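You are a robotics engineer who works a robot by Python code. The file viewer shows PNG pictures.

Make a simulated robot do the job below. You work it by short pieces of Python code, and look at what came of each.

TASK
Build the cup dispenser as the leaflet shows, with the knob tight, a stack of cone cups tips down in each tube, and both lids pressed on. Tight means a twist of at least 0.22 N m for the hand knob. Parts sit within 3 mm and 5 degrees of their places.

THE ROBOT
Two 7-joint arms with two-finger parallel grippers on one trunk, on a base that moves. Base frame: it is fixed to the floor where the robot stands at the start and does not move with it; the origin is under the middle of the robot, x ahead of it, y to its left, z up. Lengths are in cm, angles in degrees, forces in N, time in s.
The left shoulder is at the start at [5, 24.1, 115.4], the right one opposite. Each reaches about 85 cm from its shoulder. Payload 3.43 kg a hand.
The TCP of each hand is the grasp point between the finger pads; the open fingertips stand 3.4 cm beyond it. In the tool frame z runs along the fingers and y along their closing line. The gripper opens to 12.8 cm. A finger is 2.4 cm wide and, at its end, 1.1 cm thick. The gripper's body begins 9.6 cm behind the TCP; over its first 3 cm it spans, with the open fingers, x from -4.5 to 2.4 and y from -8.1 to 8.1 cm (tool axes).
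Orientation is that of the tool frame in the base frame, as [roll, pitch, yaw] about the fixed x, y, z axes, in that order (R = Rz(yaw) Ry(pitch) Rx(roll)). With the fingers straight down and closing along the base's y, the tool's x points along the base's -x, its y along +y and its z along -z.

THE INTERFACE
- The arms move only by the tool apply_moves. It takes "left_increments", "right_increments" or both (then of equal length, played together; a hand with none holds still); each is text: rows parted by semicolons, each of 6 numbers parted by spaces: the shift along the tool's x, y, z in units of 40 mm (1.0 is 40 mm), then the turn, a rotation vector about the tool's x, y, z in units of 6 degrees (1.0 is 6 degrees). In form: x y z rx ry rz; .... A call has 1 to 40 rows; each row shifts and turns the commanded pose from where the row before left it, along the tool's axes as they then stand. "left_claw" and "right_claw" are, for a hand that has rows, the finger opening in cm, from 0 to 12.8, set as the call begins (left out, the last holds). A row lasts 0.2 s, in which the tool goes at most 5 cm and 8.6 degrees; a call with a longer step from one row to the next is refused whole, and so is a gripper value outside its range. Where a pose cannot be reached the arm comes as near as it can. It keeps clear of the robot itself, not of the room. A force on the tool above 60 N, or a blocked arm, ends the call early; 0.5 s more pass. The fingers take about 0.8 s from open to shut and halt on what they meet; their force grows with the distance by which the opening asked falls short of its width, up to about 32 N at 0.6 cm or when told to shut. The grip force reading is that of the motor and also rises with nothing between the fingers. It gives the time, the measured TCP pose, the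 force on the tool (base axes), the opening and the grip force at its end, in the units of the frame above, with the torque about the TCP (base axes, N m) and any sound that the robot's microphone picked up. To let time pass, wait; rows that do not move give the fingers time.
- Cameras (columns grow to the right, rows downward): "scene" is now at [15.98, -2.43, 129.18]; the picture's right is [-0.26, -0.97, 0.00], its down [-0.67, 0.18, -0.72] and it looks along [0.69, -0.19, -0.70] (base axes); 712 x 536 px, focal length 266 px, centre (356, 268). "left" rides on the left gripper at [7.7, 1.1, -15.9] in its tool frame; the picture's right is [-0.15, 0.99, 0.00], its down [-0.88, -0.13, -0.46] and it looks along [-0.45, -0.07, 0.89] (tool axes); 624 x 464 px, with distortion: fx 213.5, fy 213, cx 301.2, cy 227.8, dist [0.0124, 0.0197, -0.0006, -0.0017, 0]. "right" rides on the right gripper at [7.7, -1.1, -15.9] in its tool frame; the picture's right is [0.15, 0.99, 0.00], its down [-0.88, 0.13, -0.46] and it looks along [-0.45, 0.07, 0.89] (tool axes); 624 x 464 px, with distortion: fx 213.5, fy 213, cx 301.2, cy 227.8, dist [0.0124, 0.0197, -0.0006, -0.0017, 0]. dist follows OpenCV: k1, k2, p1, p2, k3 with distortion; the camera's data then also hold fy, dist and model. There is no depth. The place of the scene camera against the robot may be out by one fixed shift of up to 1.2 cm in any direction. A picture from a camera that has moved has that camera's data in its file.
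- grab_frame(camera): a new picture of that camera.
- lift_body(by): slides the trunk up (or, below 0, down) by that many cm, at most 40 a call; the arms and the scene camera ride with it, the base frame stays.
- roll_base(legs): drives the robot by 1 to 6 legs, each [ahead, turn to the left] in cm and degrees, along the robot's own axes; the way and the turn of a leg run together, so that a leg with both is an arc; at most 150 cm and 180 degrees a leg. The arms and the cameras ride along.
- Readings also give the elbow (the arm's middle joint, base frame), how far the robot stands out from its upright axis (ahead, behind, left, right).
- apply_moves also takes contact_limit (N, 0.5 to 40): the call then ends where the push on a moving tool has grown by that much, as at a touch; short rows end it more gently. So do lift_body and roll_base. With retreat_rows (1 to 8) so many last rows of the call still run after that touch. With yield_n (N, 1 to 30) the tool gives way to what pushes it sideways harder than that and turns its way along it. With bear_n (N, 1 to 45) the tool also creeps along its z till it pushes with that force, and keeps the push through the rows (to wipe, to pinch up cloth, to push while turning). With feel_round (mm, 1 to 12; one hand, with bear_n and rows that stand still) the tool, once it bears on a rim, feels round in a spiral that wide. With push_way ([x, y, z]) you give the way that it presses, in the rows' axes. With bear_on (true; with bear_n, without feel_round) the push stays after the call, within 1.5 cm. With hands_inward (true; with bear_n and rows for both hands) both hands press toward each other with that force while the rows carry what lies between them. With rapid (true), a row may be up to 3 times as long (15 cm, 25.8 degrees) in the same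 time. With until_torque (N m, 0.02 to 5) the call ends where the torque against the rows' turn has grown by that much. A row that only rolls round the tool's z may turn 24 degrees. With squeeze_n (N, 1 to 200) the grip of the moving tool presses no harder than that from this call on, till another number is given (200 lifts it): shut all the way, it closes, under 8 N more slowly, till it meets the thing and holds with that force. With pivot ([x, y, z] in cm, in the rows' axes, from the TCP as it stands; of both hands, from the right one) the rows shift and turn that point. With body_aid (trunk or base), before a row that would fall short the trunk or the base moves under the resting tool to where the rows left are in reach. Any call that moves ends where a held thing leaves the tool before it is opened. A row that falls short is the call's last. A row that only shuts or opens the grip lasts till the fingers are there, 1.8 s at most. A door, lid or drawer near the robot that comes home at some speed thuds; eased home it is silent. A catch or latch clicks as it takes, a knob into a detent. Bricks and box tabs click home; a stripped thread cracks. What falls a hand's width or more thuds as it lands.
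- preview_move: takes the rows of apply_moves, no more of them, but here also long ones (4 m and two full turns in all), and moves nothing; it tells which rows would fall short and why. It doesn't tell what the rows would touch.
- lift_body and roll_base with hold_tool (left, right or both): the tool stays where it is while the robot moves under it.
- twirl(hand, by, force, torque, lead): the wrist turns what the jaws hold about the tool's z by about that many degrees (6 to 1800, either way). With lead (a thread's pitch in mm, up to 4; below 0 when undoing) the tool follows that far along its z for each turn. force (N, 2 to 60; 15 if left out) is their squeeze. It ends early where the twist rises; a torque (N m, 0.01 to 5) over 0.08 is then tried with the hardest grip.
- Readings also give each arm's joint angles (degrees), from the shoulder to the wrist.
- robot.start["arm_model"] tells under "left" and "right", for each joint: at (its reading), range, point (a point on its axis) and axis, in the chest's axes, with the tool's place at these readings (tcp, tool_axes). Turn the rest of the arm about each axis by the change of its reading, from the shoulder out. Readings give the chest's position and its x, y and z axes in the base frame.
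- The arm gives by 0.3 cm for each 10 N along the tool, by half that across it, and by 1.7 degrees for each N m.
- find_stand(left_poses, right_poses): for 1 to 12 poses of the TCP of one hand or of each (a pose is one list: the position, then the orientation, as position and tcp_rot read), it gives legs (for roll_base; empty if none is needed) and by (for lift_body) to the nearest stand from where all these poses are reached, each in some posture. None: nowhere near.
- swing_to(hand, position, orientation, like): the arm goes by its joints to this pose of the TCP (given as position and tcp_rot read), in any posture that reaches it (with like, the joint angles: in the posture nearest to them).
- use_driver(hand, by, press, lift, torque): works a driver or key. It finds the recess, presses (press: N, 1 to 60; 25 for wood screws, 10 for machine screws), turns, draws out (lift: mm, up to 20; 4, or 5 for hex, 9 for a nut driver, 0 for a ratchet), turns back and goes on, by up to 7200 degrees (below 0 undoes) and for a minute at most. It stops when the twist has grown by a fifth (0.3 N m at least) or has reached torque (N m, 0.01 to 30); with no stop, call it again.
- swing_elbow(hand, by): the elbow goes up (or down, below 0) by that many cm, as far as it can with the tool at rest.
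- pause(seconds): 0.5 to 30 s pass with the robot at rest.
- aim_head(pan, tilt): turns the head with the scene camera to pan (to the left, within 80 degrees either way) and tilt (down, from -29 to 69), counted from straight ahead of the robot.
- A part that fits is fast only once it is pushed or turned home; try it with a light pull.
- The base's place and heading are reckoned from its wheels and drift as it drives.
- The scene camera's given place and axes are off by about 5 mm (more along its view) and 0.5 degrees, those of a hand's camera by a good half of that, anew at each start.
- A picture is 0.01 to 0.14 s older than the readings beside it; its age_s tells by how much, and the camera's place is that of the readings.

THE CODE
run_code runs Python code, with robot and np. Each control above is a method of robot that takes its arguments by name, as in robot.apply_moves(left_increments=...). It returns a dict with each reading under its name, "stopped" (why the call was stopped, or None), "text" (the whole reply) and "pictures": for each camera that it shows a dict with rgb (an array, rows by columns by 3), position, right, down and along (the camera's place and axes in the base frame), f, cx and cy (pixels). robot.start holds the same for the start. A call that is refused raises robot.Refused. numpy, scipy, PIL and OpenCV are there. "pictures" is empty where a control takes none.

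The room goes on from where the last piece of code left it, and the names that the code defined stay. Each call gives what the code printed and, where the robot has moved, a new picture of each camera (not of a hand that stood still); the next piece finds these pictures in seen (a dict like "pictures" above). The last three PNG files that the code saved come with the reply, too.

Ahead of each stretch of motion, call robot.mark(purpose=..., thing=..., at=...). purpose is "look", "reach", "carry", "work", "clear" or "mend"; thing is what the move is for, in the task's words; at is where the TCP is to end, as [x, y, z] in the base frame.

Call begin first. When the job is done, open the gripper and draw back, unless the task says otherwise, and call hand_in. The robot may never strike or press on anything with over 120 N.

Request:
begin()

```text
The code runs in /workdir/runs/start0.
time_s: 0.0
left_position: [36.79, -5.93, 106.26]
left_tcp_rot: [-180.0, 0.0, 180.0]
left_wrist_force: [0.0, -0.4, 0.0]
left_ft_torque: [-0.01, -0.01, -0.01]
left_finger_gap: 12.78
left_gripper_force: 0.1
left_joint angles: [109.6, 3.1, -84.7, 89.7, -70.3, 96.2, -91.3]
left_elbow: [34.22, 23.76, 126.27]
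right_position: [13.87, -50.61, 106.85]
right_tcp_rot: [-179.9, -0.1, -180.0]
right_wrist_force: [-0.4, 0.4, 0.8]
right_ft_torque: [0.0, 0.0, -0.01]
right_finger_gap: 12.81
right_gripper_force: 0.0
right_joint angles: [159.9, -3.7, 96.4, 124.9, 24.2, 58.6, 83.7]
right_elbow: [15.68, -23.87, 144.62]
trunk travel left (down, up): [-32.5, 7.6]
robot x, y, heading: [0.04, 0.11, 0.0]
stands out: [41.7, 28.0, 29.8, 58.8]
chest position: [0.01, -0.01, 115.43]
chest axes: [[1.0, 0.0, 0.0], [0.0, 1.0, 0.0], [0.0, 0.0, 1.0]]
head pan, tilt: [-15.1, 44.2]
at 0 s; pictures: scene, right, left
```

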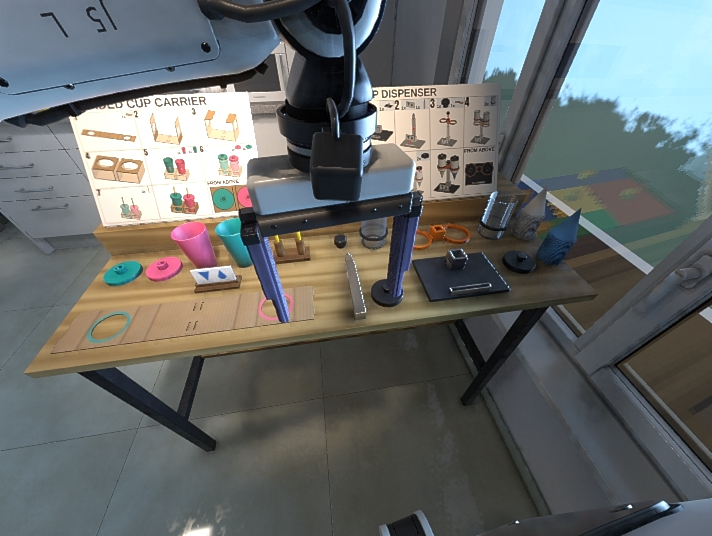

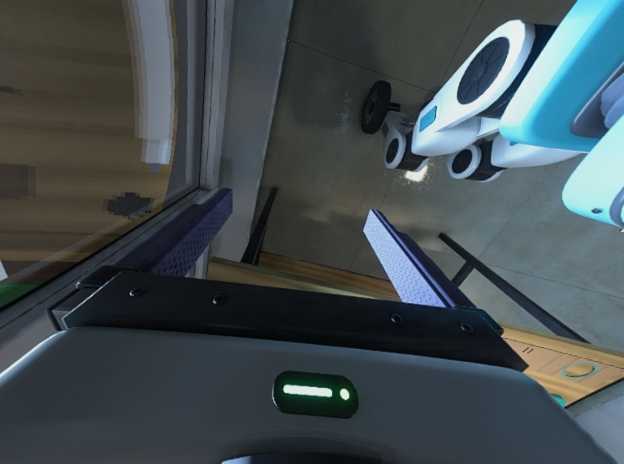

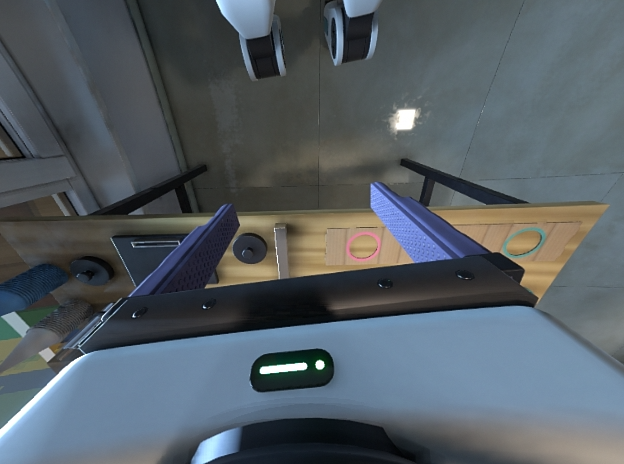

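```python
from PIL import Image
import cv2, json
s=robot.start
print(s.keys())
for k,v in s.items():
    if k not in('pictures','text'): print(k,v)
for c,p in s['pictures'].items():
    print(c,{k:v for k,v in p.items() if k!='rgb'})
def crop(p,box,sc,name):
    im=Image.fromarray(p['rgb'] if isinstance(p,dict) else p).crop(box)
    im=im.resize((int(im.width*sc),int(im.height*sc)),Image.LANCZOS); im.save(name)
P0=s['pictures']
crop(P0['scene'],(340,70,620,330),4,'a.png')
crop(P0['scene'],(60,70,340,330),4,'b.png')
```

```text
dict_keys(['stopped', 'text', 'time_s', 'left_position', 'left_tcp_rot', 'left_wrist_force', 'left_ft_torque', 'left_finger_gap', 'left_gripper_force', 'left_joint angles', 'left_elbow', 'right_position', 'right_tcp_rot', 'right_wrist_force', 'right_ft_torque', 'right_finger_gap', 'right_gripper_force', 'right_joint angles', 'right_elbow', 'trunk travel left (down, up)', 'robot x, y, heading', 'stands out', 'chest position', 'chest axes', 'head pan, tilt', 'pictures', 'arm_model'])
stopped None
time_s 0.0
left_position [36.79, -5.93, 106.26]
left_tcp_rot [-180.0, 0.0, 180.0]
left_wrist_force [0.0, -0.4, 0.0]
left_ft_torque [-0.01, -0.01, -0.01]
left_finger_gap 12.78
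left_gripper_force 0.1
left_joint angles [109.6, 3.1, -84.7, 89.7, -70.3, 96.2, -91.3]
left_elbow [34.22, 23.76, 126.27]
right_position [13.87, -50.61, 106.85]
right_tcp_rot [-179.9, -0.1, -180.0]
right_wrist_force [-0.4, 0.4, 0.8]
right_ft_torque [0.0, 0.0, -0.01]
right_finger_gap 12.81
right_gripper_force 0.0
right_joint angles [159.9, -3.7, 96.4, 124.9, 24.2, 58.6, 83.7]
right_elbow [15.68, -23.87, 144.62]
trunk travel left (down, up) [-32.5, 7.6]
robot x, y, heading [0.04, 0.11, 0.0]
stands out [41.7, 28.0, 29.8, 58.8]
chest position [0.01, -0.01, 115.43]
chest axes [[1.0, 0.0, 0.0], [0.0, 1.0, 0.0], [0.0, 0.0, 1.0]]
head pan, tilt [-15.1, 44.2]
arm_model {'left': {'at': [109.6, 3.08, -84.7, 89.73, -70.32, 96.15, -91.33], 'range': [[-66.0, 170.0], [-23.0, 147.0], [-147.0, 147.0], [2.0, 144.0], [-164.0, 164.0], [-115.0, 115.0], [-172.0, 172.0]], 'point': [[5.0, 17.67, 0.0], [5.0, 24.11, 0.0], [13.75, 24.61, 3.11], [34.2, 23.79, 10.59], [36.31, 14.36, 12.28], [36.8, -5.91, 14.46], [36.79, -5.91, 8.96]], 'axis': [[0.0, -1.0, 0.0], [-0.3354, 0.0, 0.9421], [-0.9407, -0.0537, -0.3349], [0.3386, -0.0922, -0.9364], [-0.0238, 0.994, -0.1065], [0.9997, 0.0239, -0.0005], [0.0005, -0.0006, 1.0]], 'slides': [False, False, False, False, False, False, False], 'tcp': [36.78, -5.9, -9.14], 'tool_axes': [[-1.0, -0.0006, 0.0005], [-0.0006, 1.0, 0.0006], [-0.0005, 0.0006, -1.0]]}, 'right': {'at': [159.85, -3.68, 96.39, 124.94, 24.16, 58.65, 83.67], 'range': [[-66.0, 170.0], [-23.0, 147.0], [-147.0, 147.0], [2.0, 144.0], [-164.0, 164.0], [-115.0, 115.0], [-172.0, 172.0]], 'point': [[5.0, -17.68, 0.0], [5.0, -24.12, 0.0], [8.2, -23.52, 8.71], [15.91, -24.11, 29.09], [15.72, -33.29, 25.67], [13.82, -50.63, 15.08], [13.83, -50.64, 9.58]], 'axis': [[0.0, -1.0, 0.0], [0.9388, 0.0, -0.3444], [0.3437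, 0.0642, 0.9369], [0.9305, 0.1111, -0.349], [-0.0932, -0.8497, -0.5189], [0.994, -0.1096, 0.001], [0.0008, -0.0018, -1.0]], 'slides': [False, False, False, False, False, False, False], 'tcp': [13.84, -50.67, -8.52], 'tool_axes': [[-1.0, -0.0007, -0.0008], [-0.0007, 1.0, -0.0018], [0.0008, -0.0018, -1.0]]}}
scene {'position': array([ 15.98,  -2.43, 129.18]), 'right': array([-0.2607, -0.9654,  0.    ]), 'down': array([-0.6733,  0.1818, -0.7167]), 'along': array([ 0.6919, -0.1868, -0.6974]), 'f': 265.8, 'cx': 356.0, 'cy': 268.0, 'age_s': 0.134}
right {'position': array([  6.21, -51.83, 122.8 ]), 'right': array([-0.1478,  0.989 , -0.0019]), 'down': array([0.88  , 0.1323, 0.4563]), 'along': array([ 0.4515,  0.0658, -0.8899]), 'f': 213.5, 'cx': 301.2, 'cy': 227.8, 'fy': 213.0, 'dist': array([ 0.0124,  0.0197, -0.0006, -0.0017,  0.    ]), 'model': 'radial', 'age_s': 0.124}
left {'position': array([ 29.16,  -4.85, 122.16]), 'right': array([ 1.451e-01,  9.894e-01, -5.000e-04]), 'down': array([ 0.8809, -0.1289,  0.4555]), 'along': array([ 0.4506, -0.0665, -0.8902]), 'f': 213.5, 'cx': 301.2, 'cy': 227.8, 'fy': 213.0, 'dist': array([ 0.0124,  0.0197, -0.0006, -0.0017,  0.    ]), 'model': 'radial', 'age_s': 0.121}
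at 0 s; pictures: a.png, b.png
```

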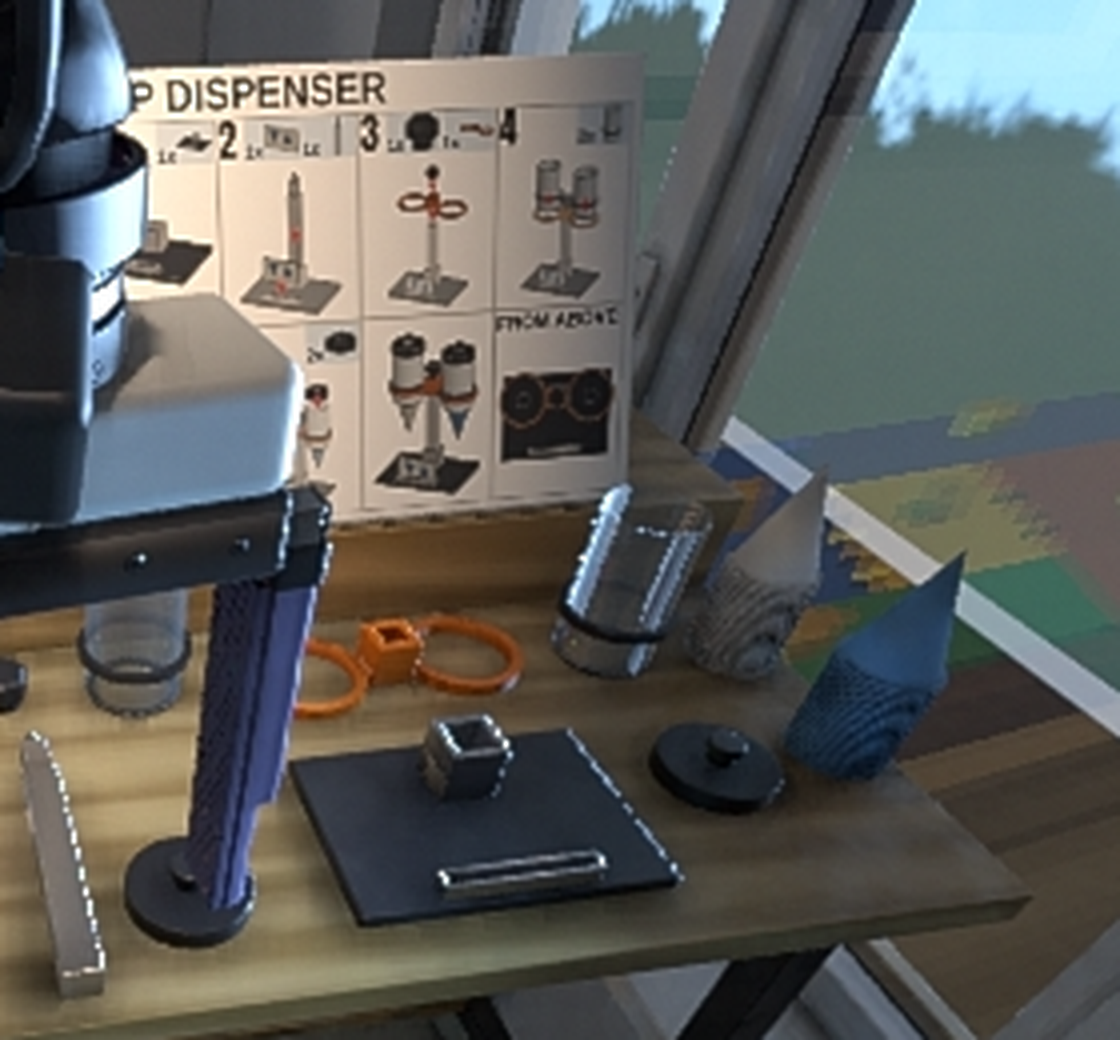

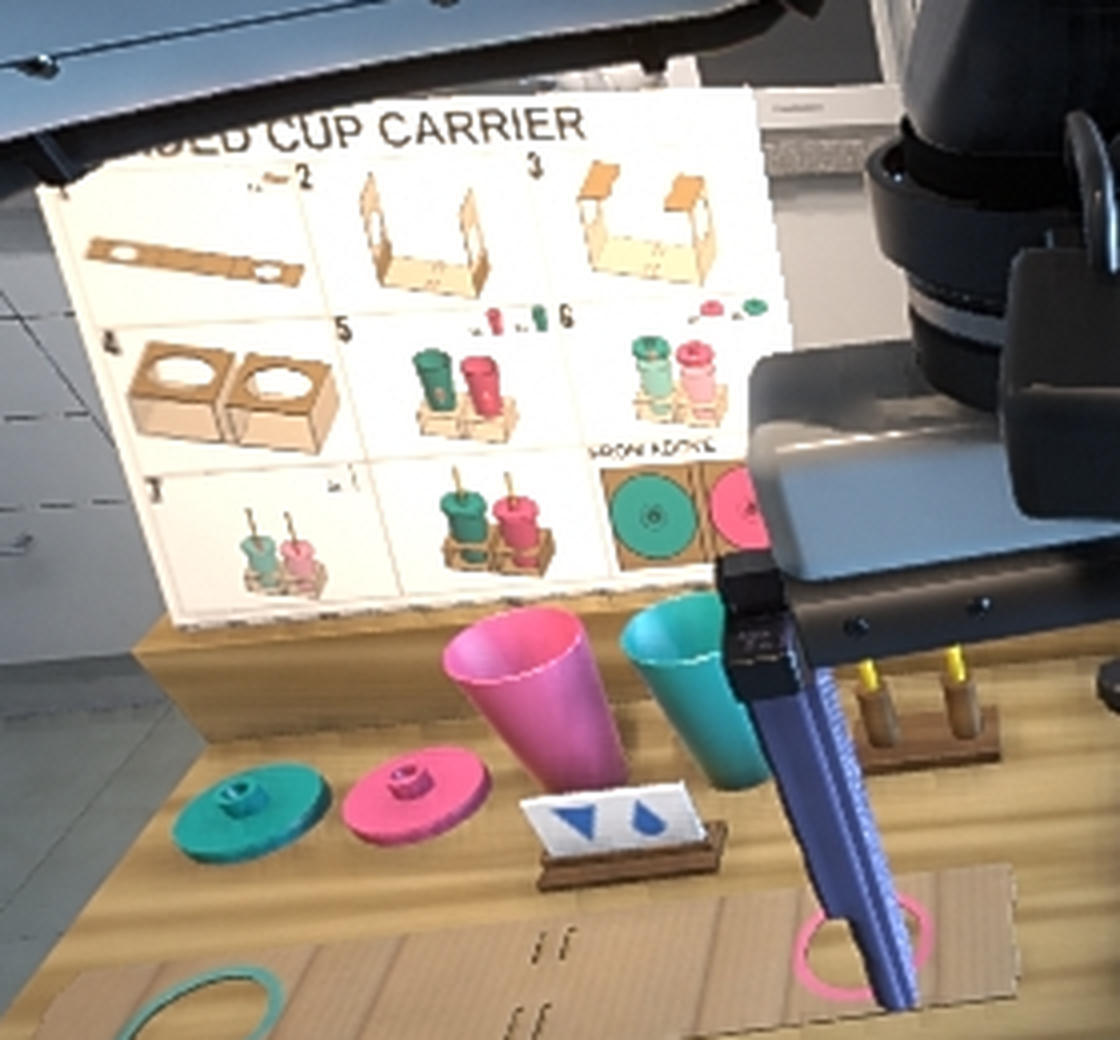

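```python
from scipy.spatial.transform import Rotation as Rot
def ray(p,u,v):
    fx=p['f']; fy=p.get('fy',fx)
    if 'dist' in p:
        K=np.array([[fx,0,p['cx']],[0,fy,p['cy']],[0,0,1.]])
        x,y=cv2.undistortPoints(np.array([[[u,v]]],float),K,np.array(p['dist'],float))[0,0]
    else: x,y=(u-p['cx'])/fx,(v-p['cy'])/fy
    d=x*np.array(p['right'])+y*np.array(p['down'])+np.array(p['along'])
    return np.array(p['position'],float),d/np.linalg.norm(d)
def onz(p,u,v,z):
    o,d=ray(p,u,v); return o+d*(z-o[2])/d[2]
def proj(p,X):
    X=np.atleast_2d(np.array(X,float))-np.array(p['position'])
    z=X@np.array(p['along']); x=X@np.array(p['right'])/z; y=X@np.array(p['down'])/z
    if 'dist' in p:
        k1,k2,p1,p2,k3=p['dist']; r2=x*x+y*y; k=1+k1*r2+k2*r2*r2+k3*r2**3
        x,y=x*k+2*p1*x*y+p2*(r2+2*x*x), y*k+p1*(r2+2*y*y)+2*p2*x*y
    return np.stack([p['cx']+p['f']*x,p['cy']+p.get('fy',p['f'])*y],1)
def tri(*obs):
    A=np.zeros((3,3));b=np.zeros(3);rs=[]
    for p,u,v in obs:
        o,d=ray(p,u,v);M=np.eye(3)-np.outer(d,d);A+=M;b+=M@o;rs.append((o,M))
    X=np.linalg.solve(A,b)
    return X,[round(float(np.linalg.norm(M@(X-o))),2) for o,M in rs]
from PIL import ImageDraw
def zoom(p,box,sc,name,pts=None,grid=10,gamma=1.0,lines=None):
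    a=p['rgb'] if isinstance(p,dict) else p
    a=np.asarray(a)
    if gamma!=1.0: a=(255*(a/255.)**gamma).astype(np.uint8)
    im=Image.fromarray(a.astype(np.uint8)).crop(box)
    im=im.resize((int(im.width*sc),int(im.height*sc)),Image.BICUBIC)
    d=ImageDraw.Draw(im)
    f=lambda u,v:((u+.5-box[0])*sc,(v+.5-box[1])*sc)
    if grid:
        for u in range((box[0]//grid+1)*grid,box[2],grid):
            x=f(u,0)[0]; d.line([(x,0),(x,8)],fill=(255,255,0)); d.text((x+2,8),str(u),fill=(255,255,0))
        for v in range((box[1]//grid+1)*grid,box[3],grid):
            y=f(0,v)[1]; d.line([(0,y),(8,y)],fill=(255,255,0)); d.text((10,y-5),str(v),fill=(255,255,0))
    if pts is not None:
        for u,v in pts:
            x,y=f(u,v); d.ellipse([x-1.5,y-1.5,x+1.5,y+1.5],fill=(255,0,0))
    if lines is not None:
        for L in lines:
            d.line([f(u,v) for u,v in L],fill=(0,255,0),width=1)
    im.save(name)
np.set_printoptions(precision=2,suppress=True)
zoom(P0['left'],(0,190,320,370),4,'a.png',gamma=.7,grid=20)
zoom(P0['scene'],(320,180,610,340),4.5,'b.png',gamma=.8,grid=20)
S,L=P0['scene'],P0['left']
print(tri((S,23,374),(L,609,203)))
print(tri((S,110,326),(L,524,243)))
print(tri((S,360,318),(L,280,224)))
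print(tri((S,430,301),(L,186,235)))
print(tri((S,510,290),(L,111,237)))
```

```text
(array([54.74, 54.16, 78.43]), [0.04, 0.04])
(array([61.63, 40.89, 79.73]), [0.09, 0.09])
(array([ 48.33, -12.16,  81.22]), [0.09, 0.09])
(array([ 41.9 , -23.78,  92.64]), [1.22, 1.22])
(array([ 45.5 , -46.91,  83.01]), [0.1, 0.1])
at 0 s; pictures: a.png, b.png
```

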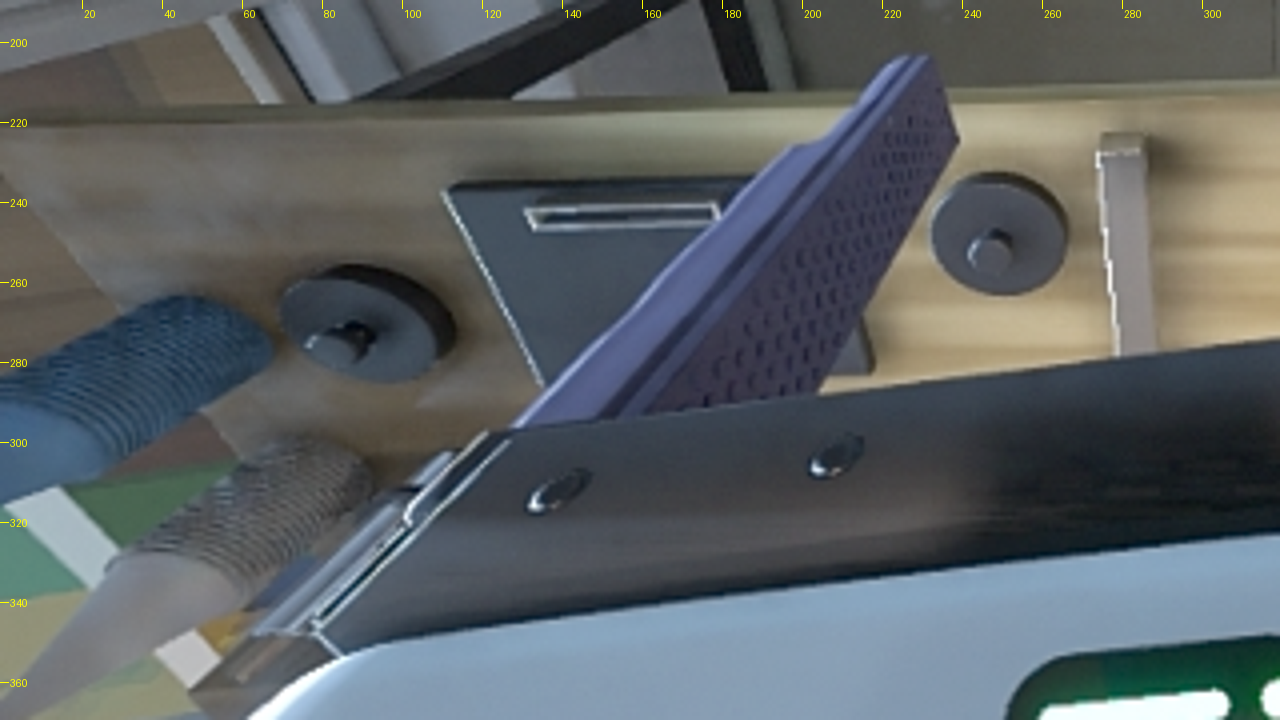

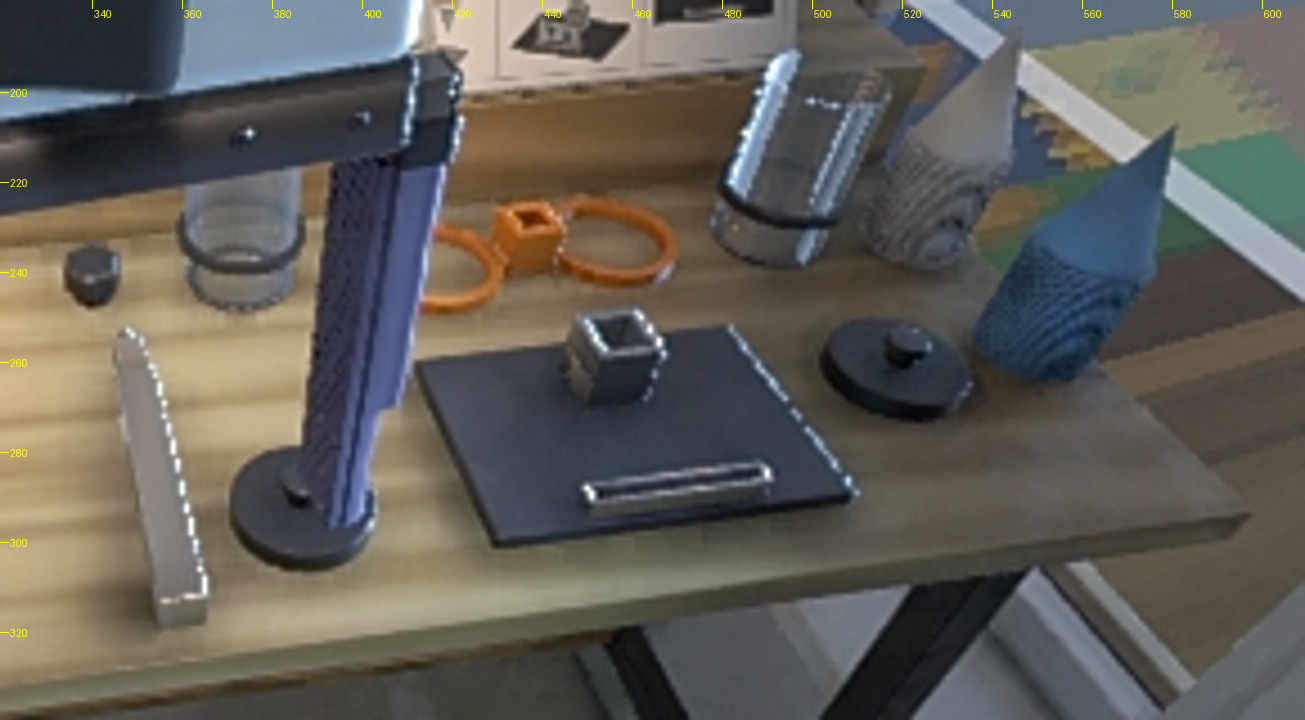

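```python
print(tri((S,509.3,289),(L,111,237.5)))
print(tri((S,359.5,313),(L,279.5,227.5)))
print(tri((S,521,255.5),(L,82.5,276)))
print(tri((S,451,289),(L,178.5,240.5)))
print(tri((S,490,284),(L,131.5,242.5)))
for z in (79,):
  for n,(u,v) in dict(tFL=(23,374),tFR=(597,294),signL=(196,289),signR=(241,284),post0=(360,318),post1=(348,256),knob=(340,244),tubeL=(373,241),brk=(437,238),tubeR=(491,232),white=(523,231),blue=(549,255),lidR=(519,263),lidL=(387,295),bNL=(430,301),bNR=(510,290),bFL=(412,262),bFR=(482,253),shelfL=(112,255),shelfR=(500,222),pink=(205,262),teal=(240,262),straws=(292,258)).items():
    print(n,onz(S,u,v,z))
```

```text
(array([ 45.33, -46.23,  83.73]), [0.12, 0.12])
(array([ 48.01, -11.96,  83.54]), [0.12, 0.12])
(array([ 51.56, -52.76,  86.98]), [0.14, 0.14])
(array([ 46.46, -31.21,  86.86]), [0.22, 0.22])
(array([ 45.82, -40.39,  86.44]), [0.22, 0.22])
tFL [54.26 53.46 79.  ]
tFR [ 41.46 -70.71  79.  ]
signL [68.93 24.77 79.  ]
signR [67.76 13.96 79.  ]
post0 [ 49.83 -12.51  79.  ]
post1 [ 71.07 -14.95  79.  ]
knob [ 76.92 -13.94  79.  ]
tubeL [ 75.72 -23.88  79.  ]
brk [ 72.02 -43.25  79.  ]
tubeR [ 70.37 -61.09  79.  ]
white [ 68.19 -71.17  79.  ]
blue [ 56.55 -70.36  79.  ]
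lidR [ 55.94 -59.82  79.  ]
lidL [ 54.62 -20.73  79.  ]
bNL [ 50.17 -30.06  79.  ]
bNR [ 48.15 -50.91  79.  ]
bFL [ 64.02 -31.47  79.  ]
bFR [ 62.29 -52.44  79.  ]
shelfL [89.02 49.89 79.  ]
shelfR [ 74.37 -67.31  79.  ]
pink [78.98 23.91 79.  ]
teal [76.45 14.54 79.  ]
straws [74.36  0.47 79.  ]
at 0 s; pictures: none, as the robot has not moved
```

```python
from scipy.optimize import least_squares
from scipy.spatial.transform import Slerp
AM=robot.start['arm_model']
def R_of(rpy): return Rot.from_euler('xyz',rpy,degrees=True).as_matrix()
def rpy_of(R): return Rot.from_matrix(R).as_euler('xyz',degrees=True)
def Rz(a): return Rot.from_euler('z',a,degrees=True).as_matrix()
def Ry(a): return Rot.from_euler('y',a,degrees=True).as_matrix()
def Rx(a): return Rot.from_euler('x',a,degrees=True).as_matrix()
def rod(a,t):
    K=np.array([[0,-a[2],a[1]],[a[2],0,-a[0]],[-a[1],a[0],0]]); return np.eye(3)+np.sin(t)*K+(1-np.cos(t))*K@K
def fk(h,q):
    m=AM[h]; R=np.eye(3); t=np.zeros(3); pts=[]
    for i in range(7):
        a=np.array(m['axis'][i]); a=a/np.linalg.norm(a); p=np.array(m['point'][i])
        pts.append(R@p+t)
        Ri=rod(a,np.radians(q[i]-m['at'][i])); t=t+R@(p-Ri@p); R=R@Ri
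    return R@np.array(m['tcp'])+t, R@np.array(m['tool_axes']).T, np.array(pts)
def ik(h,p,R,stand,q0,w=0.002):
    # stand=(x,y,heading,chest z)
    Rb=Rz(stand[2]); c=np.array([stand[0],stand[1],stand[3]])
    pl=Rb.T@(np.array(p,float)-c); Rl=Rb.T@R
    rg=np.array(AM[h]['range']); lo,hi=rg[:,0]+2,rg[:,1]-2
    q0=np.clip(np.array(q0,float),lo+.01,hi-.01)
    def f(q):
        a,B,_=fk(h,q); return np.r_[a-pl,20*Rot.from_matrix(B@Rl.T).as_rotvec(),w*(q-q0)]
    r=least_squares(f,q0,bounds=(lo,hi),max_nfev=60)
    pts=fk(h,r.x)[2]@Rb.T+c
    return r.x,float(np.linalg.norm(r.fun[:6])),pts
DOWN=R_of([180,0,180])
ST=dict(robot.start)
def upd(r):
    for k,v in r.items():
        if k not in('pictures',): ST[k]=v
    return r
def pose(h): return np.array(ST[h+'_position'],float),R_of(ST[h+'_tcp_rot'])
def stand(): 
    x,y,hd=ST['robot x, y, heading']; return (x,y,hd,ST['chest position'][2])
def joints(h): return np.array(ST[h+'_joint angles'],float)
for h in('left','right'):
    print(fk(h,[0,0,0,2,0,0,0]))
for yaw in(-96,-6,84):
    q,e,pts=ik('left',[58,18,100],Rz(yaw)@DOWN,stand(),joints('left')); print(yaw,q,round(e,2),pts[3])
for n,(u,v,z) in dict(w1=(482,405,0),w2=(560,515,0),legR=(467,403,0),legL=(211,448,0),tFL=(23,374,82),tFR=(597,294,82),signL=(196,289,82),signR=(241,284,82)).items(): print(n,onz(S,u,v,z))
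Rr=P0['right']
for n,(u,v,z) in dict(w1=(288,30,0),w2=(259,180,0),leg=(274,188,0),legL=(441,236,0),wheel=(372,132,0),wf=(398,168,0),wf2=(465,178,0)).items(): print(n,onz(Rr,u,v,z))
for n,(u,v,z) in dict(w1=(265,79,10),w2=(352,63,10)).items(): print(n,onz(L,u,v,z))
print(tri((S,211,449),(L,403,160)),tri((S,467,403),(L,205,166)),tri((S,467,403),(Rr,274,188)))
```

```text
(array([  6.85,  24.11, -84.63]), array([[-1.  ,  0.  ,  0.03],
       [ 0.  ,  1.  , -0.  ],
       [-0.03, -0.  , -1.  ]]), array([[  5.  ,  17.67,   0.  ],
       [  5.  ,  24.11,   0.  ],
       [  4.99,  24.11,  -9.3 ],
       [  6.99,  24.11, -31.  ],
       [  5.33,  24.11, -40.67],
       [  6.03,  24.11, -61.05],
       [  6.22,  24.11, -66.54]]))
(array([  6.87, -24.12, -84.64]), array([[-1.  ,  0.  ,  0.03],
       [ 0.  ,  1.  , -0.  ],
       [-0.03, -0.  , -1.  ]]), array([[  5.  , -17.68,   0.  ],
       [  5.  , -24.12,   0.  ],
       [  5.  , -24.12,  -9.3 ],
       [  7.  , -24.11, -31.  ],
       [  5.34, -24.11, -40.66],
       [  6.05, -24.11, -61.06],
       [  6.25, -24.12, -66.55]]))
-96 [ 134.85   20.12 -145.    112.04 -100.72   41.03 -170.  ] 13.9 [ 27.11  33.81 135.07]
-6 [ 100.8    24.57  -93.89   63.61  -81.48   94.91 -146.91] 0.0 [ 33.57  35.29 120.73]
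84 [102.8   24.38 -97.75  63.62 -78.51  93.04 -57.24] 0.0 [ 33.43  35.21 121.6 ]
w1 [ 42.78 -69.12   0.  ]
w2 [  3.3  -74.32   0.  ]
legR [ 45.32 -62.99   0.  ]
legL [57.28 48.13  0.  ]
tFL [51.97 50.12 82.  ]
tFR [ 39.93 -66.63  82.  ]
signL [65.76 23.14 82.  ]
signR [64.66 12.98 82.  ]
w1 [-25.52 -62.42   0.  ]
w2 [ 41.33 -71.48   0.  ]
leg [ 44.77 -62.49   0.  ]
legL [60.91 48.67  0.  ]
wheel [  7.23 -14.42   0.  ]
wf [22.94  5.57  0.  ]
wf2 [23.06 44.94  0.  ]
w1 [ 12.3  -18.12  10.  ]
w2 [12.31 19.12 10.  ]
(array([59.65, 51.44, -8.75]), [0.07, 0.07]) (array([ 44.49, -60.49,   3.54]), [0.77, 0.77]) (array([ 44.82, -62.49,   0.84]), [0.31, 0.31])
at 0 s; pictures: none, as the robot has not moved
```

```python
def seg_rows(p0,R0,wps,v=3.6,w=7.0,n=None,ease=True,smooth=0.0):
    # wps: list of (p,R); returns poses sampled along the polyline with rounded corners
    P=[np.array(p0,float)]+[np.array(a,float) for a,_ in wps]; Rs=[R0]+[b for _,b in wps]
    cost=[max(np.linalg.norm(P[i+1]-P[i])/v,np.degrees(Rot.from_matrix(Rs[i].T@Rs[i+1]).magnitude())/w,1e-4) for i in range(len(wps))]
    T=np.r_[0,np.cumsum(cost)]; tot=T[-1]
    if n is None: n=int(np.ceil(tot+(2 if ease and tot>1 else 0)))
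    n=max(n,1)
    wt=np.ones(n)
    if ease and n>=4: wt[0]=wt[-1]=.35; wt[1]=wt[-2]=.75
    ts=np.clip(np.cumsum(wt)/wt.sum()*tot,0,tot)
    sl=Slerp(T,Rot.from_matrix(np.array(Rs))); P=np.array(P)
    at=lambda t:np.array([np.interp(t,T,P[:,k]) for k in range(3)])
    out=[]
    for t in ts:
        s=min(smooth,t,tot-t)
        out.append((np.mean([at(t+x) for x in np.linspace(-s,s,7)],0),sl(t).as_matrix()))
    return out
def to_rows(p0,R0,poses):
    rows=[];p,R=np.array(p0,float),R0
    for a,B in poses:
        rows.append(np.r_[R.T@(a-p)/4,np.degrees(Rot.from_matrix(R.T@B).as_rotvec())/6]); p,R=a,B
    return rows
def txt(rows): return '; '.join(' '.join('%.5f'%x for x in r) for r in rows)
def show(r,hs=('left','right')):
    print('t',r['time_s'],'stopped:',r['stopped'])
    for h in hs:
        print(h,r[h+'_position'],r[h+'_tcp_rot'],'F',r[h+'_wrist_force'],'T',r[h+'_ft_torque'],'gap',r[h+'_finger_gap'],r[h+'_gripper_force'],'q',r[h+'_joint angles'],'elb',r[h+'_elbow'])
    known=set(robot.start.keys())
    for k,v in r.items():
        if k not in known: print('  ',k,':',v)
    print('   stand',r.get('robot x, y, heading'),r.get('chest position'))
def plan(h,wps,**kw):
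    p,R=pose(h); return to_rows(p,R,seg_rows(p,R,wps,**kw))
def prev(h,wps,**kw):
    r=robot.preview_move(**{h+'_increments':txt(plan(h,wps,**kw))}); print(r['text'] if isinstance(r,dict) else r); return r
PICS={}
def go(h,wps,claw=None,v=3.6,w=7.0,n=None,ease=True,smooth=0.8,hold=0,quiet=False,**kw):
    rows=plan(h,wps,v=v,w=w,n=n,ease=ease,smooth=smooth)+[np.zeros(6)]*hold
    a={h+'_increments':txt(rows)}
    if claw is not None: a[h+'_claw']=claw
    r=upd(robot.apply_moves(**a,**kw))
    if not quiet: show(r,(h,))
    return r
wp=[([37,20,106.5],Rz(45)@DOWN),([32,46,106],Rz(104)@DOWN)]
r=prev('left',wp)
print(ik('left',*wp[1],stand(),joints('left'))[:2])
```

```text
left hand would fall short: row 18 (row 18: joint 6 at its end (1 is at the shoulder); short by 0.8 cm and 2.0 degrees; another posture of the arm reaches the last pose; with body_aid the robot looks for a place from which the rows are in reach)
(array([ 35.68,  92.54,  -9.73, 112.04, -77.6 , 113.  , -52.42]), 0.040176506420754765)
at 0 s; pictures: scene
```

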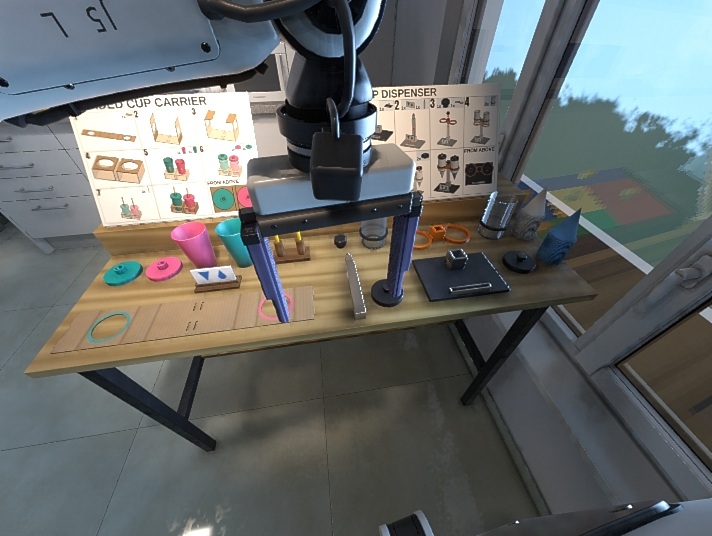

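```python
wp=[([57,19,102],Rz(84)@DOWN)]
r=prev('left',wp)
if 'short' not in r['text']:
    robot.mark(purpose='reach',thing='sign card',at=[57,19,102])
    r=go('left',wp,claw=4.0)
    P1=r['pictures']
    print(r['text'])
```

```text
every row is in reach
t 3.3 stopped: None
left [56.82, 19.08, 102.09] [179.8, -0.1, -96.2] F [0.2, -0.2, 0.4] T [0.03, -0.02, 0.03] gap 4.04 0.0 q [105.9, 27.0, -98.2, 66.5, -76.5, 94.9, -57.0] elb [32.56, 36.06, 122.64]
   left joints allow a turn about the tool's z of : [110.0, -230.0]
   stand [0.04, 0.11, 0.0] [0.04, -0.11, 115.03]
time_s: 3.3
left_position: [56.82, 19.08, 102.09]
left_tcp_rot: [179.8, -0.1, -96.2]
left_wrist_force: [0.2, -0.2, 0.4]
left_ft_torque: [0.03, -0.02, 0.03]
left_finger_gap: 4.04
left_gripper_force: 0.0
left_joint angles: [105.9, 27.0, -98.2, 66.5, -76.5, 94.9, -57.0]
left_elbow: [32.56, 36.06, 122.64]
right_position: [13.87, -50.6, 106.86]
right_tcp_rot: [-179.9, 0.0, -180.0]
right_wrist_force: [-0.2, -0.9, -0.1]
right_ft_torque: [0.02, 0.01, 0.04]
right_finger_gap: 12.81
right_gripper_force: 0.0
right_joint angles: [159.9, -3.9, 96.2, 124.7, 24.0, 59.1, 83.8]
right_elbow: [15.83, -23.76, 144.13]
left joints allow a turn about the tool's z of: [110.0, -230.0]
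trunk travel left (down, up): [-32.5, 7.6]
robot x, y, heading: [0.04, 0.11, 0.0]
stands out: [63.6, 28.0, 43.1, 58.8]
chest position: [0.04, -0.11, 115.03]
chest axes: [[1.0, 0.0, 0.0], [0.0, 1.0, -0.0001], [0.0, 0.0001, 1.0]]
head pan, tilt: [-15.1, 44.2]
at 3 s; pictures: scene, left
```

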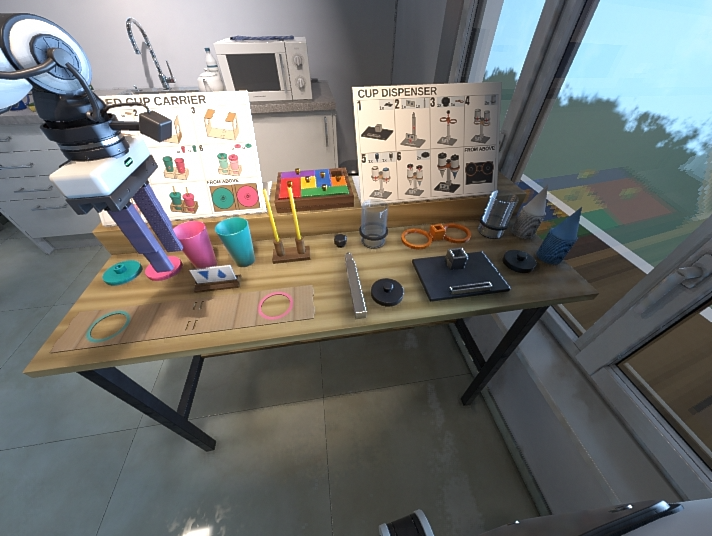

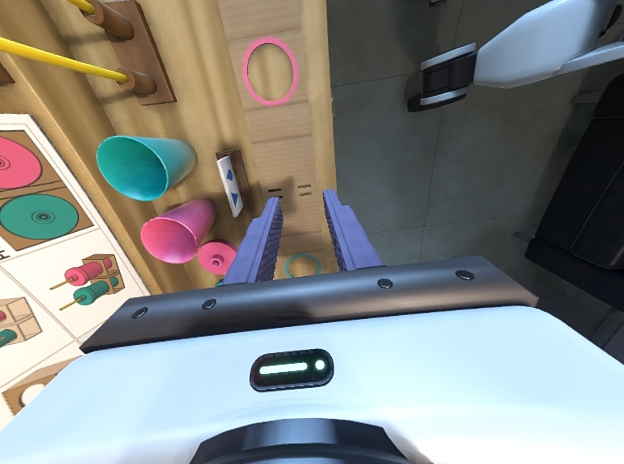

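```python
S1,L1=P1['scene'],P1['left']
zoom(S1,(348,78,508,208),8,'a.png',grid=0)
zoom(S1,(325,185,600,330),5,'b.png',grid=20,gamma=.8)
zoom(L1,(180,120,300,240),8,'c.png',grid=10)
```

```text
Traceback (most recent call last):
  File "code7", line 2, in <module>
    S1,L1=P1['scene'],P1['left']
          ~~^^^^^^^^^
KeyError: 'scene'
at 3 s; pictures: none, as the robot has not moved
```

```python
print(P1.keys(),seen.keys())
S1,L1=seen['scene'],seen['left']
zoom(S1,(348,78,508,208),8,'a.png',grid=0)
zoom(S1,(325,185,600,330),5,'b.png',grid=20,gamma=.8)
zoom(L1,(180,120,300,240),8,'c.png',grid=10)
```

```text
dict_keys([]) dict_keys(['scene', 'right', 'left'])
at 3 s; pictures: a.png, b.png, c.png
```

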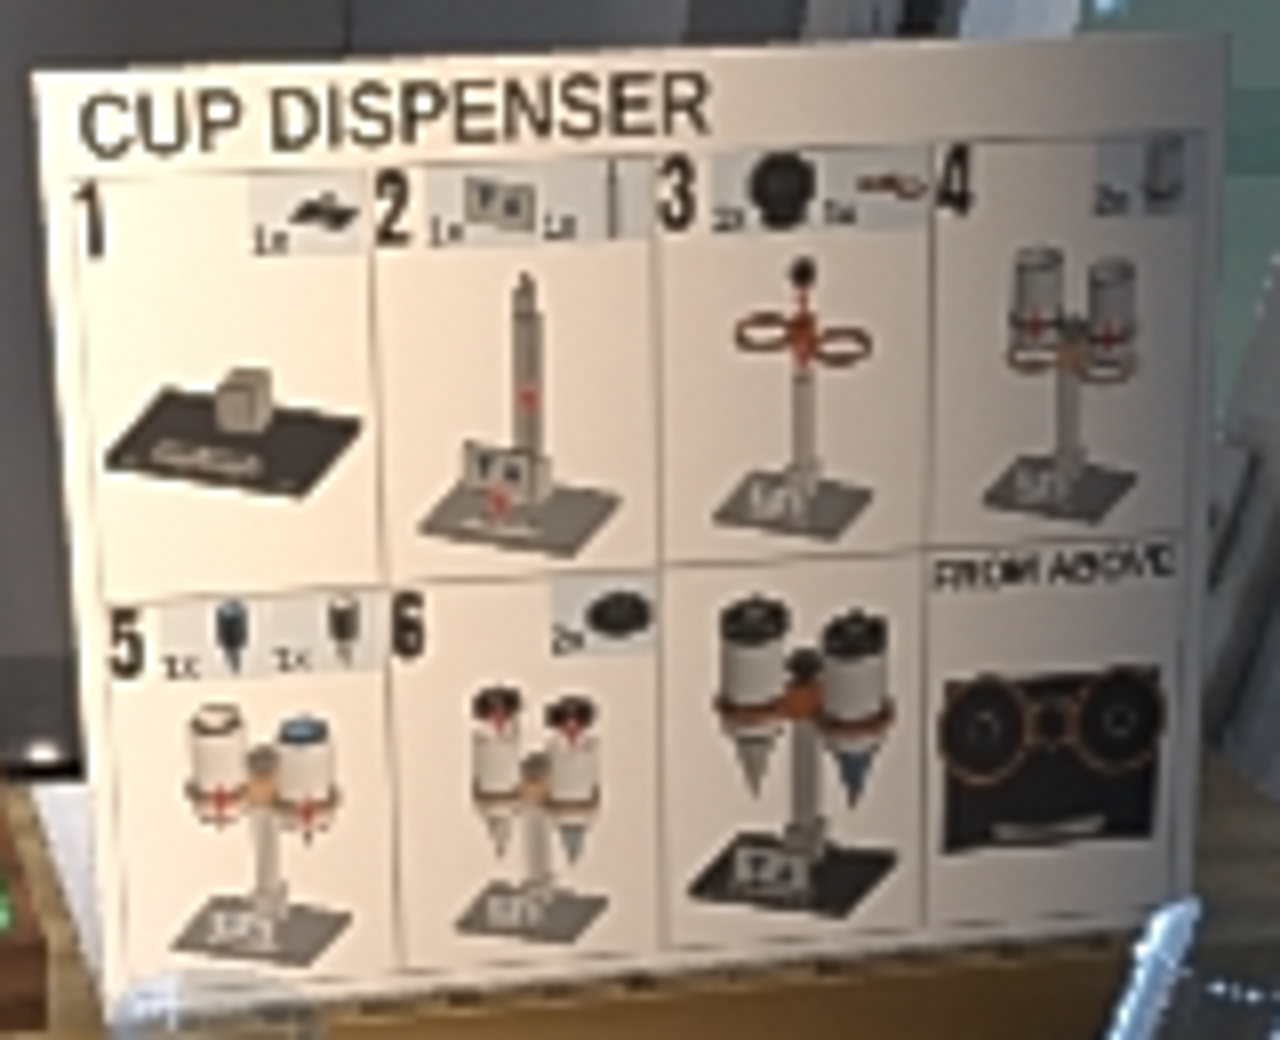

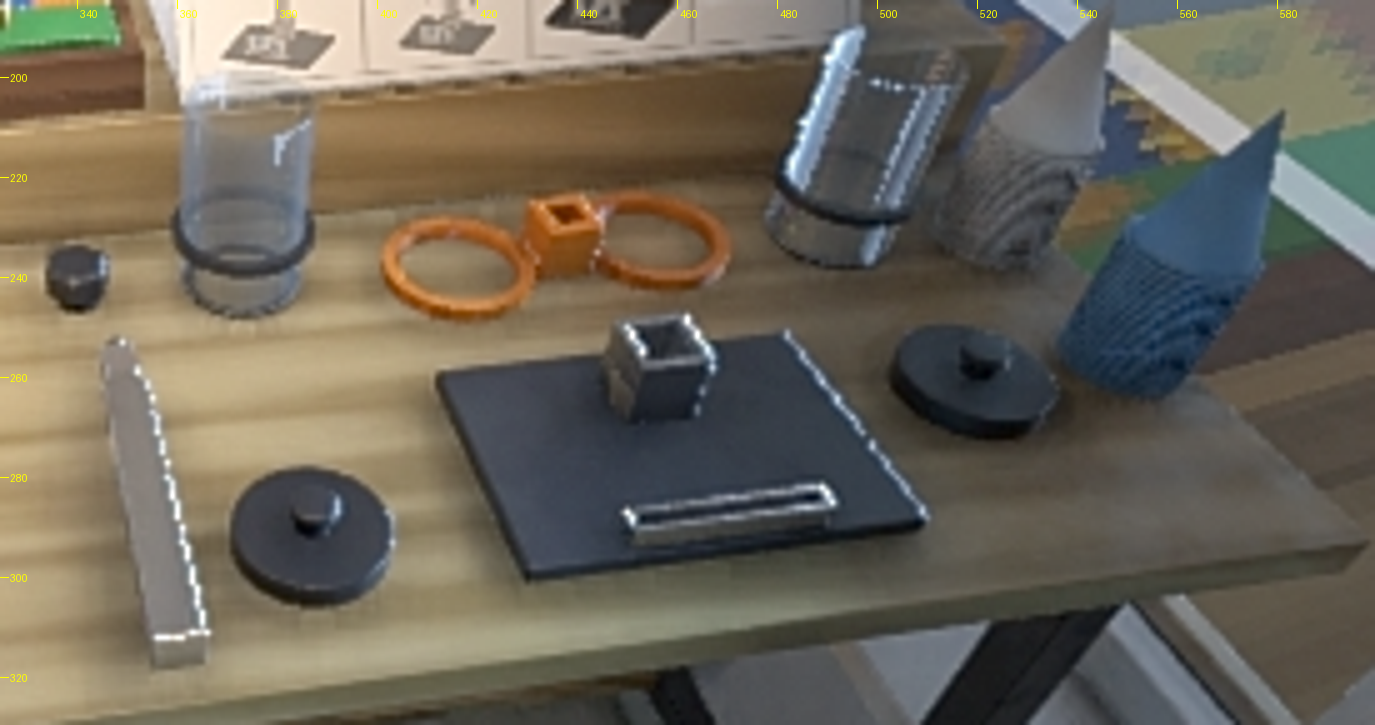

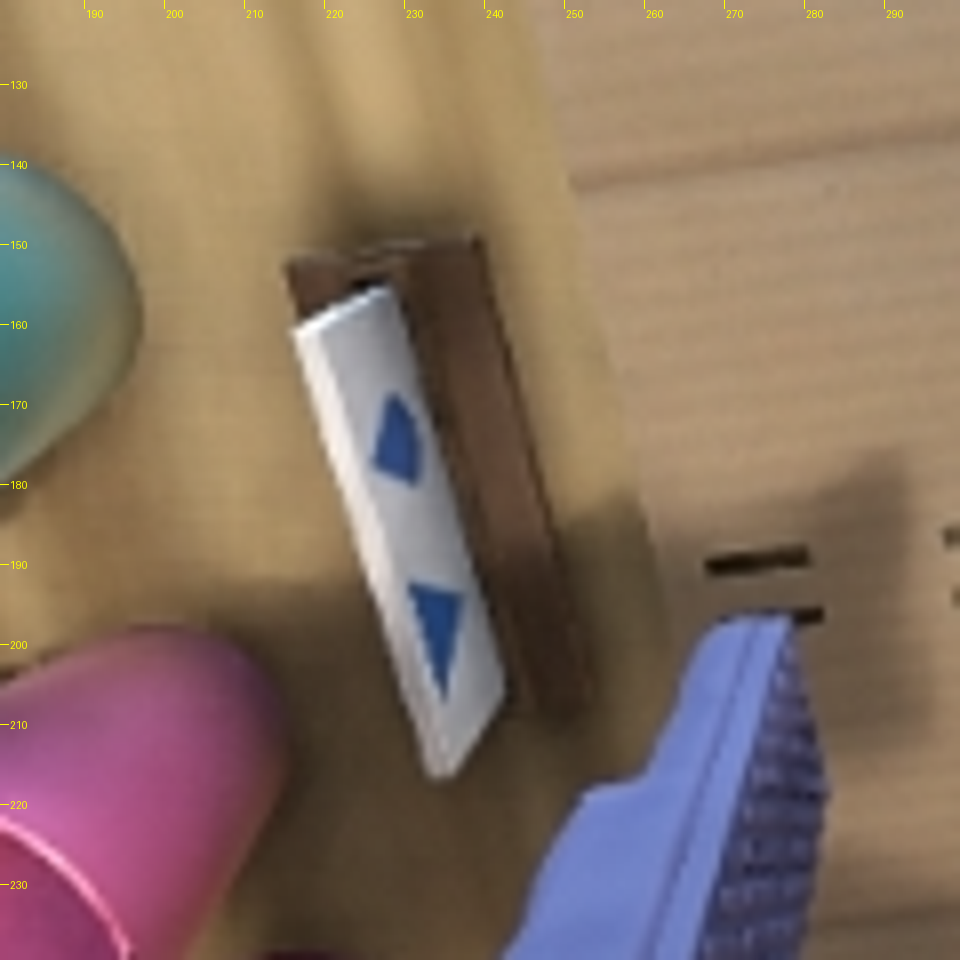

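```python
zoom(S1,(180,250,260,305),14,'a.png',grid=5)
zoom(L1,(40,0,340,140),4,'b.png',grid=20)
zoom(S1,(250,170,350,330),7,'c.png',grid=10)
```

```text
at 3 s; pictures: a.png, b.png, c.png
```

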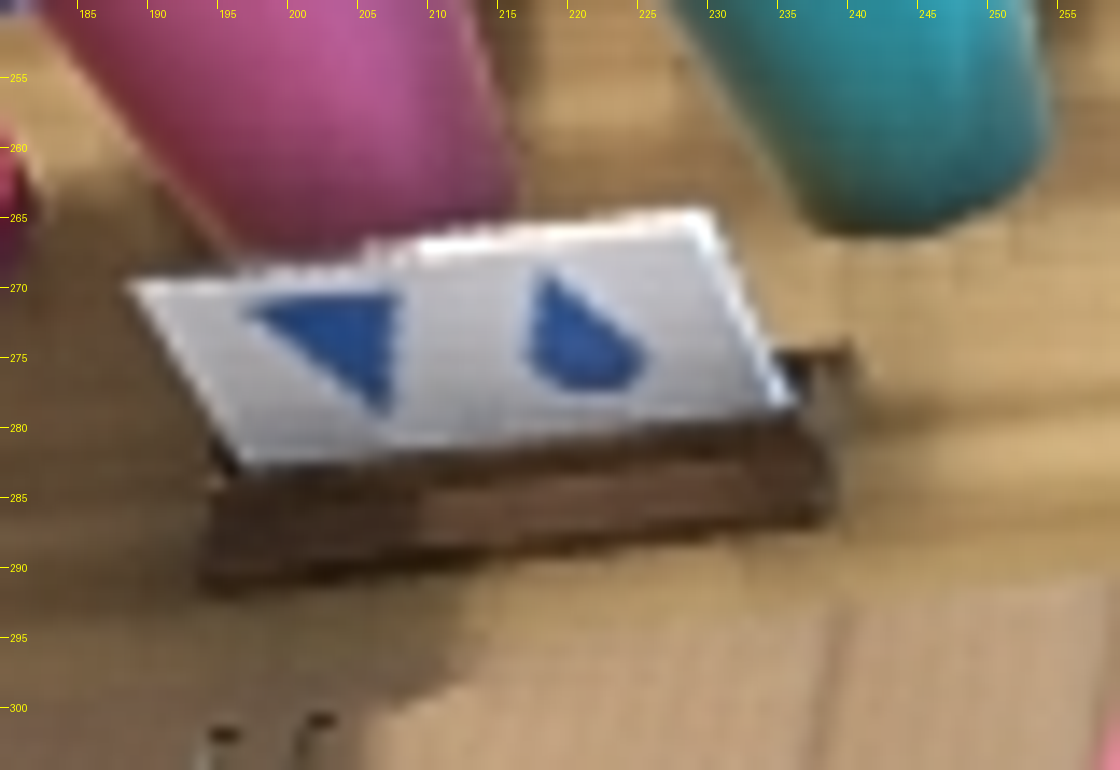

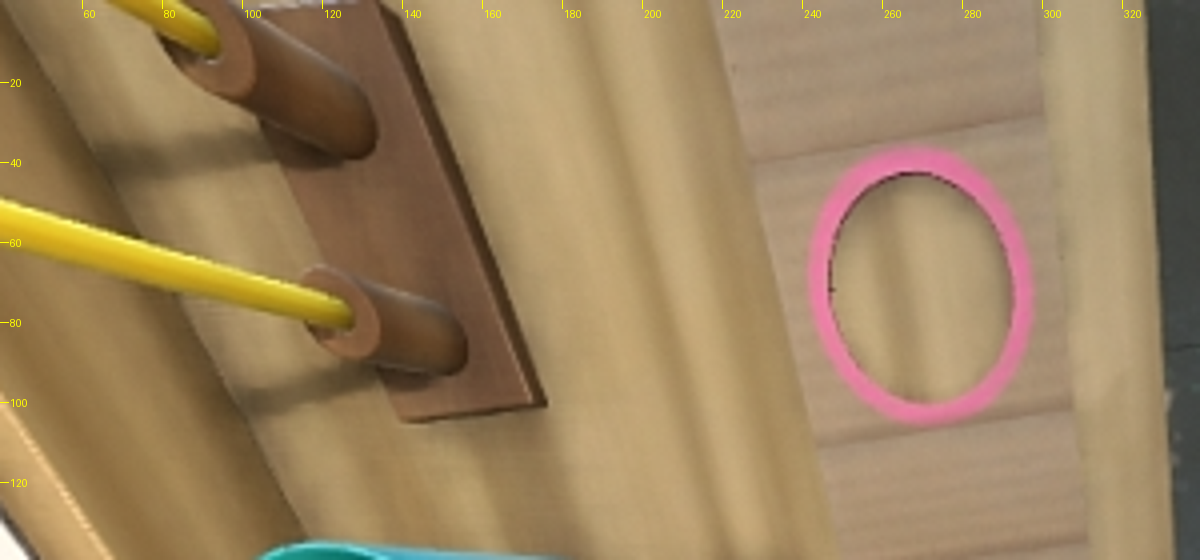

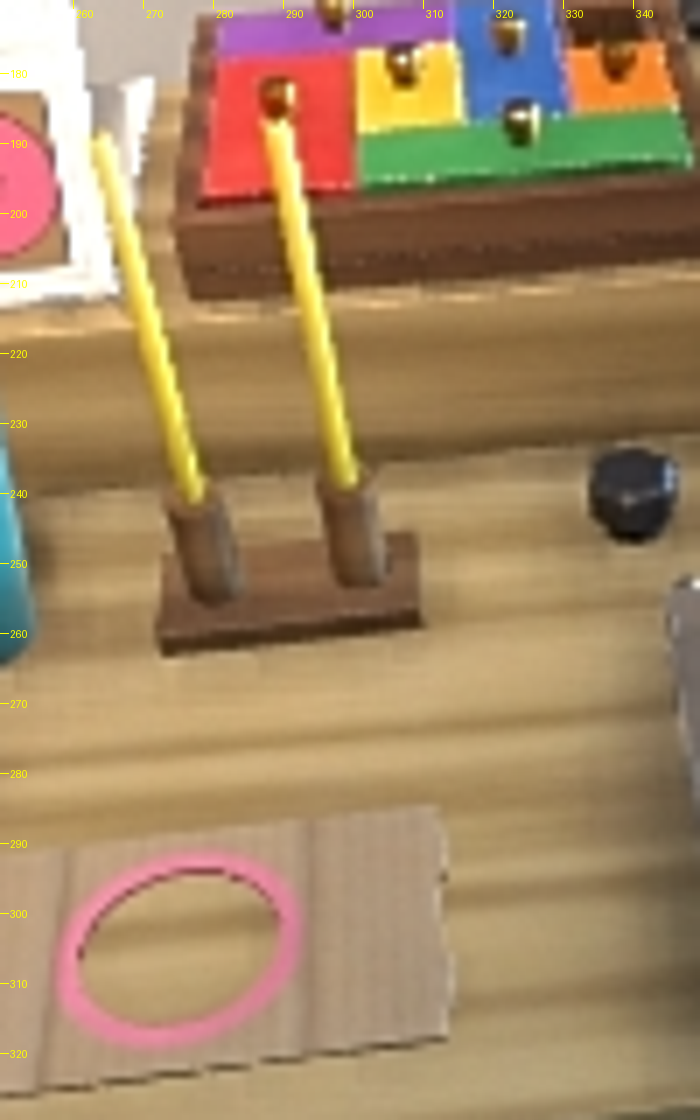

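```python
pairs=dict(signTL=((188.7,269.7),(234.6,216.4)),signTR=((229.7,264.6),(216.6,160.6)),triTip=((206.8,279.3),(237.3,193.0)),triL=((196.8,271.6),(235,207)),
 holdNL=((193.8,292),(253.7,208.8)),holdNR=((238.8,286.7),(240,149)),strawNL=((272.5,263),(176,101)),ring=((275,305),(269.8,71.2)),slit1=((195.5,302),(274.3,197)),slit2=((202.3,301),(274,189.6)))
for n,(a,b) in pairs.items(): print(n,tri((S1,*a),(L1,*b)))
print('L0-L1 ring',tri((L,363.5,245),(L1,269.8,71.2)))
zoom(L,(320,200,400,280),10,'a.png')
```

```text
signTL (array([69.19, 23.33, 85.1 ]), [0.57, 0.57])
signTR (array([67.89, 14.07, 85.78]), [0.47, 0.47])
triTip (array([68.3 , 20.37, 82.02]), [0.61, 0.61])
triL (array([68.72, 21.84, 84.52]), [0.47, 0.47])
holdNL (array([67.64, 24.58, 79.12]), [0.34, 0.34])
holdNR (array([65.66, 13.62, 80.18]), [0.41, 0.41])
strawNL (array([71.97,  5.18, 80.59]), [0.5, 0.5])
ring (array([57.42,  5.15, 80.55]), [0.56, 0.56])
slit1 (array([62.68, 22.85, 80.67]), [0.36, 0.36])
slit2 (array([62.26, 21.32, 81.01]), [0.26, 0.26])
L0-L1 ring (array([57.3 ,  5.09, 80.24]), [0.62, 0.62])
at 3 s; pictures: a.png
```

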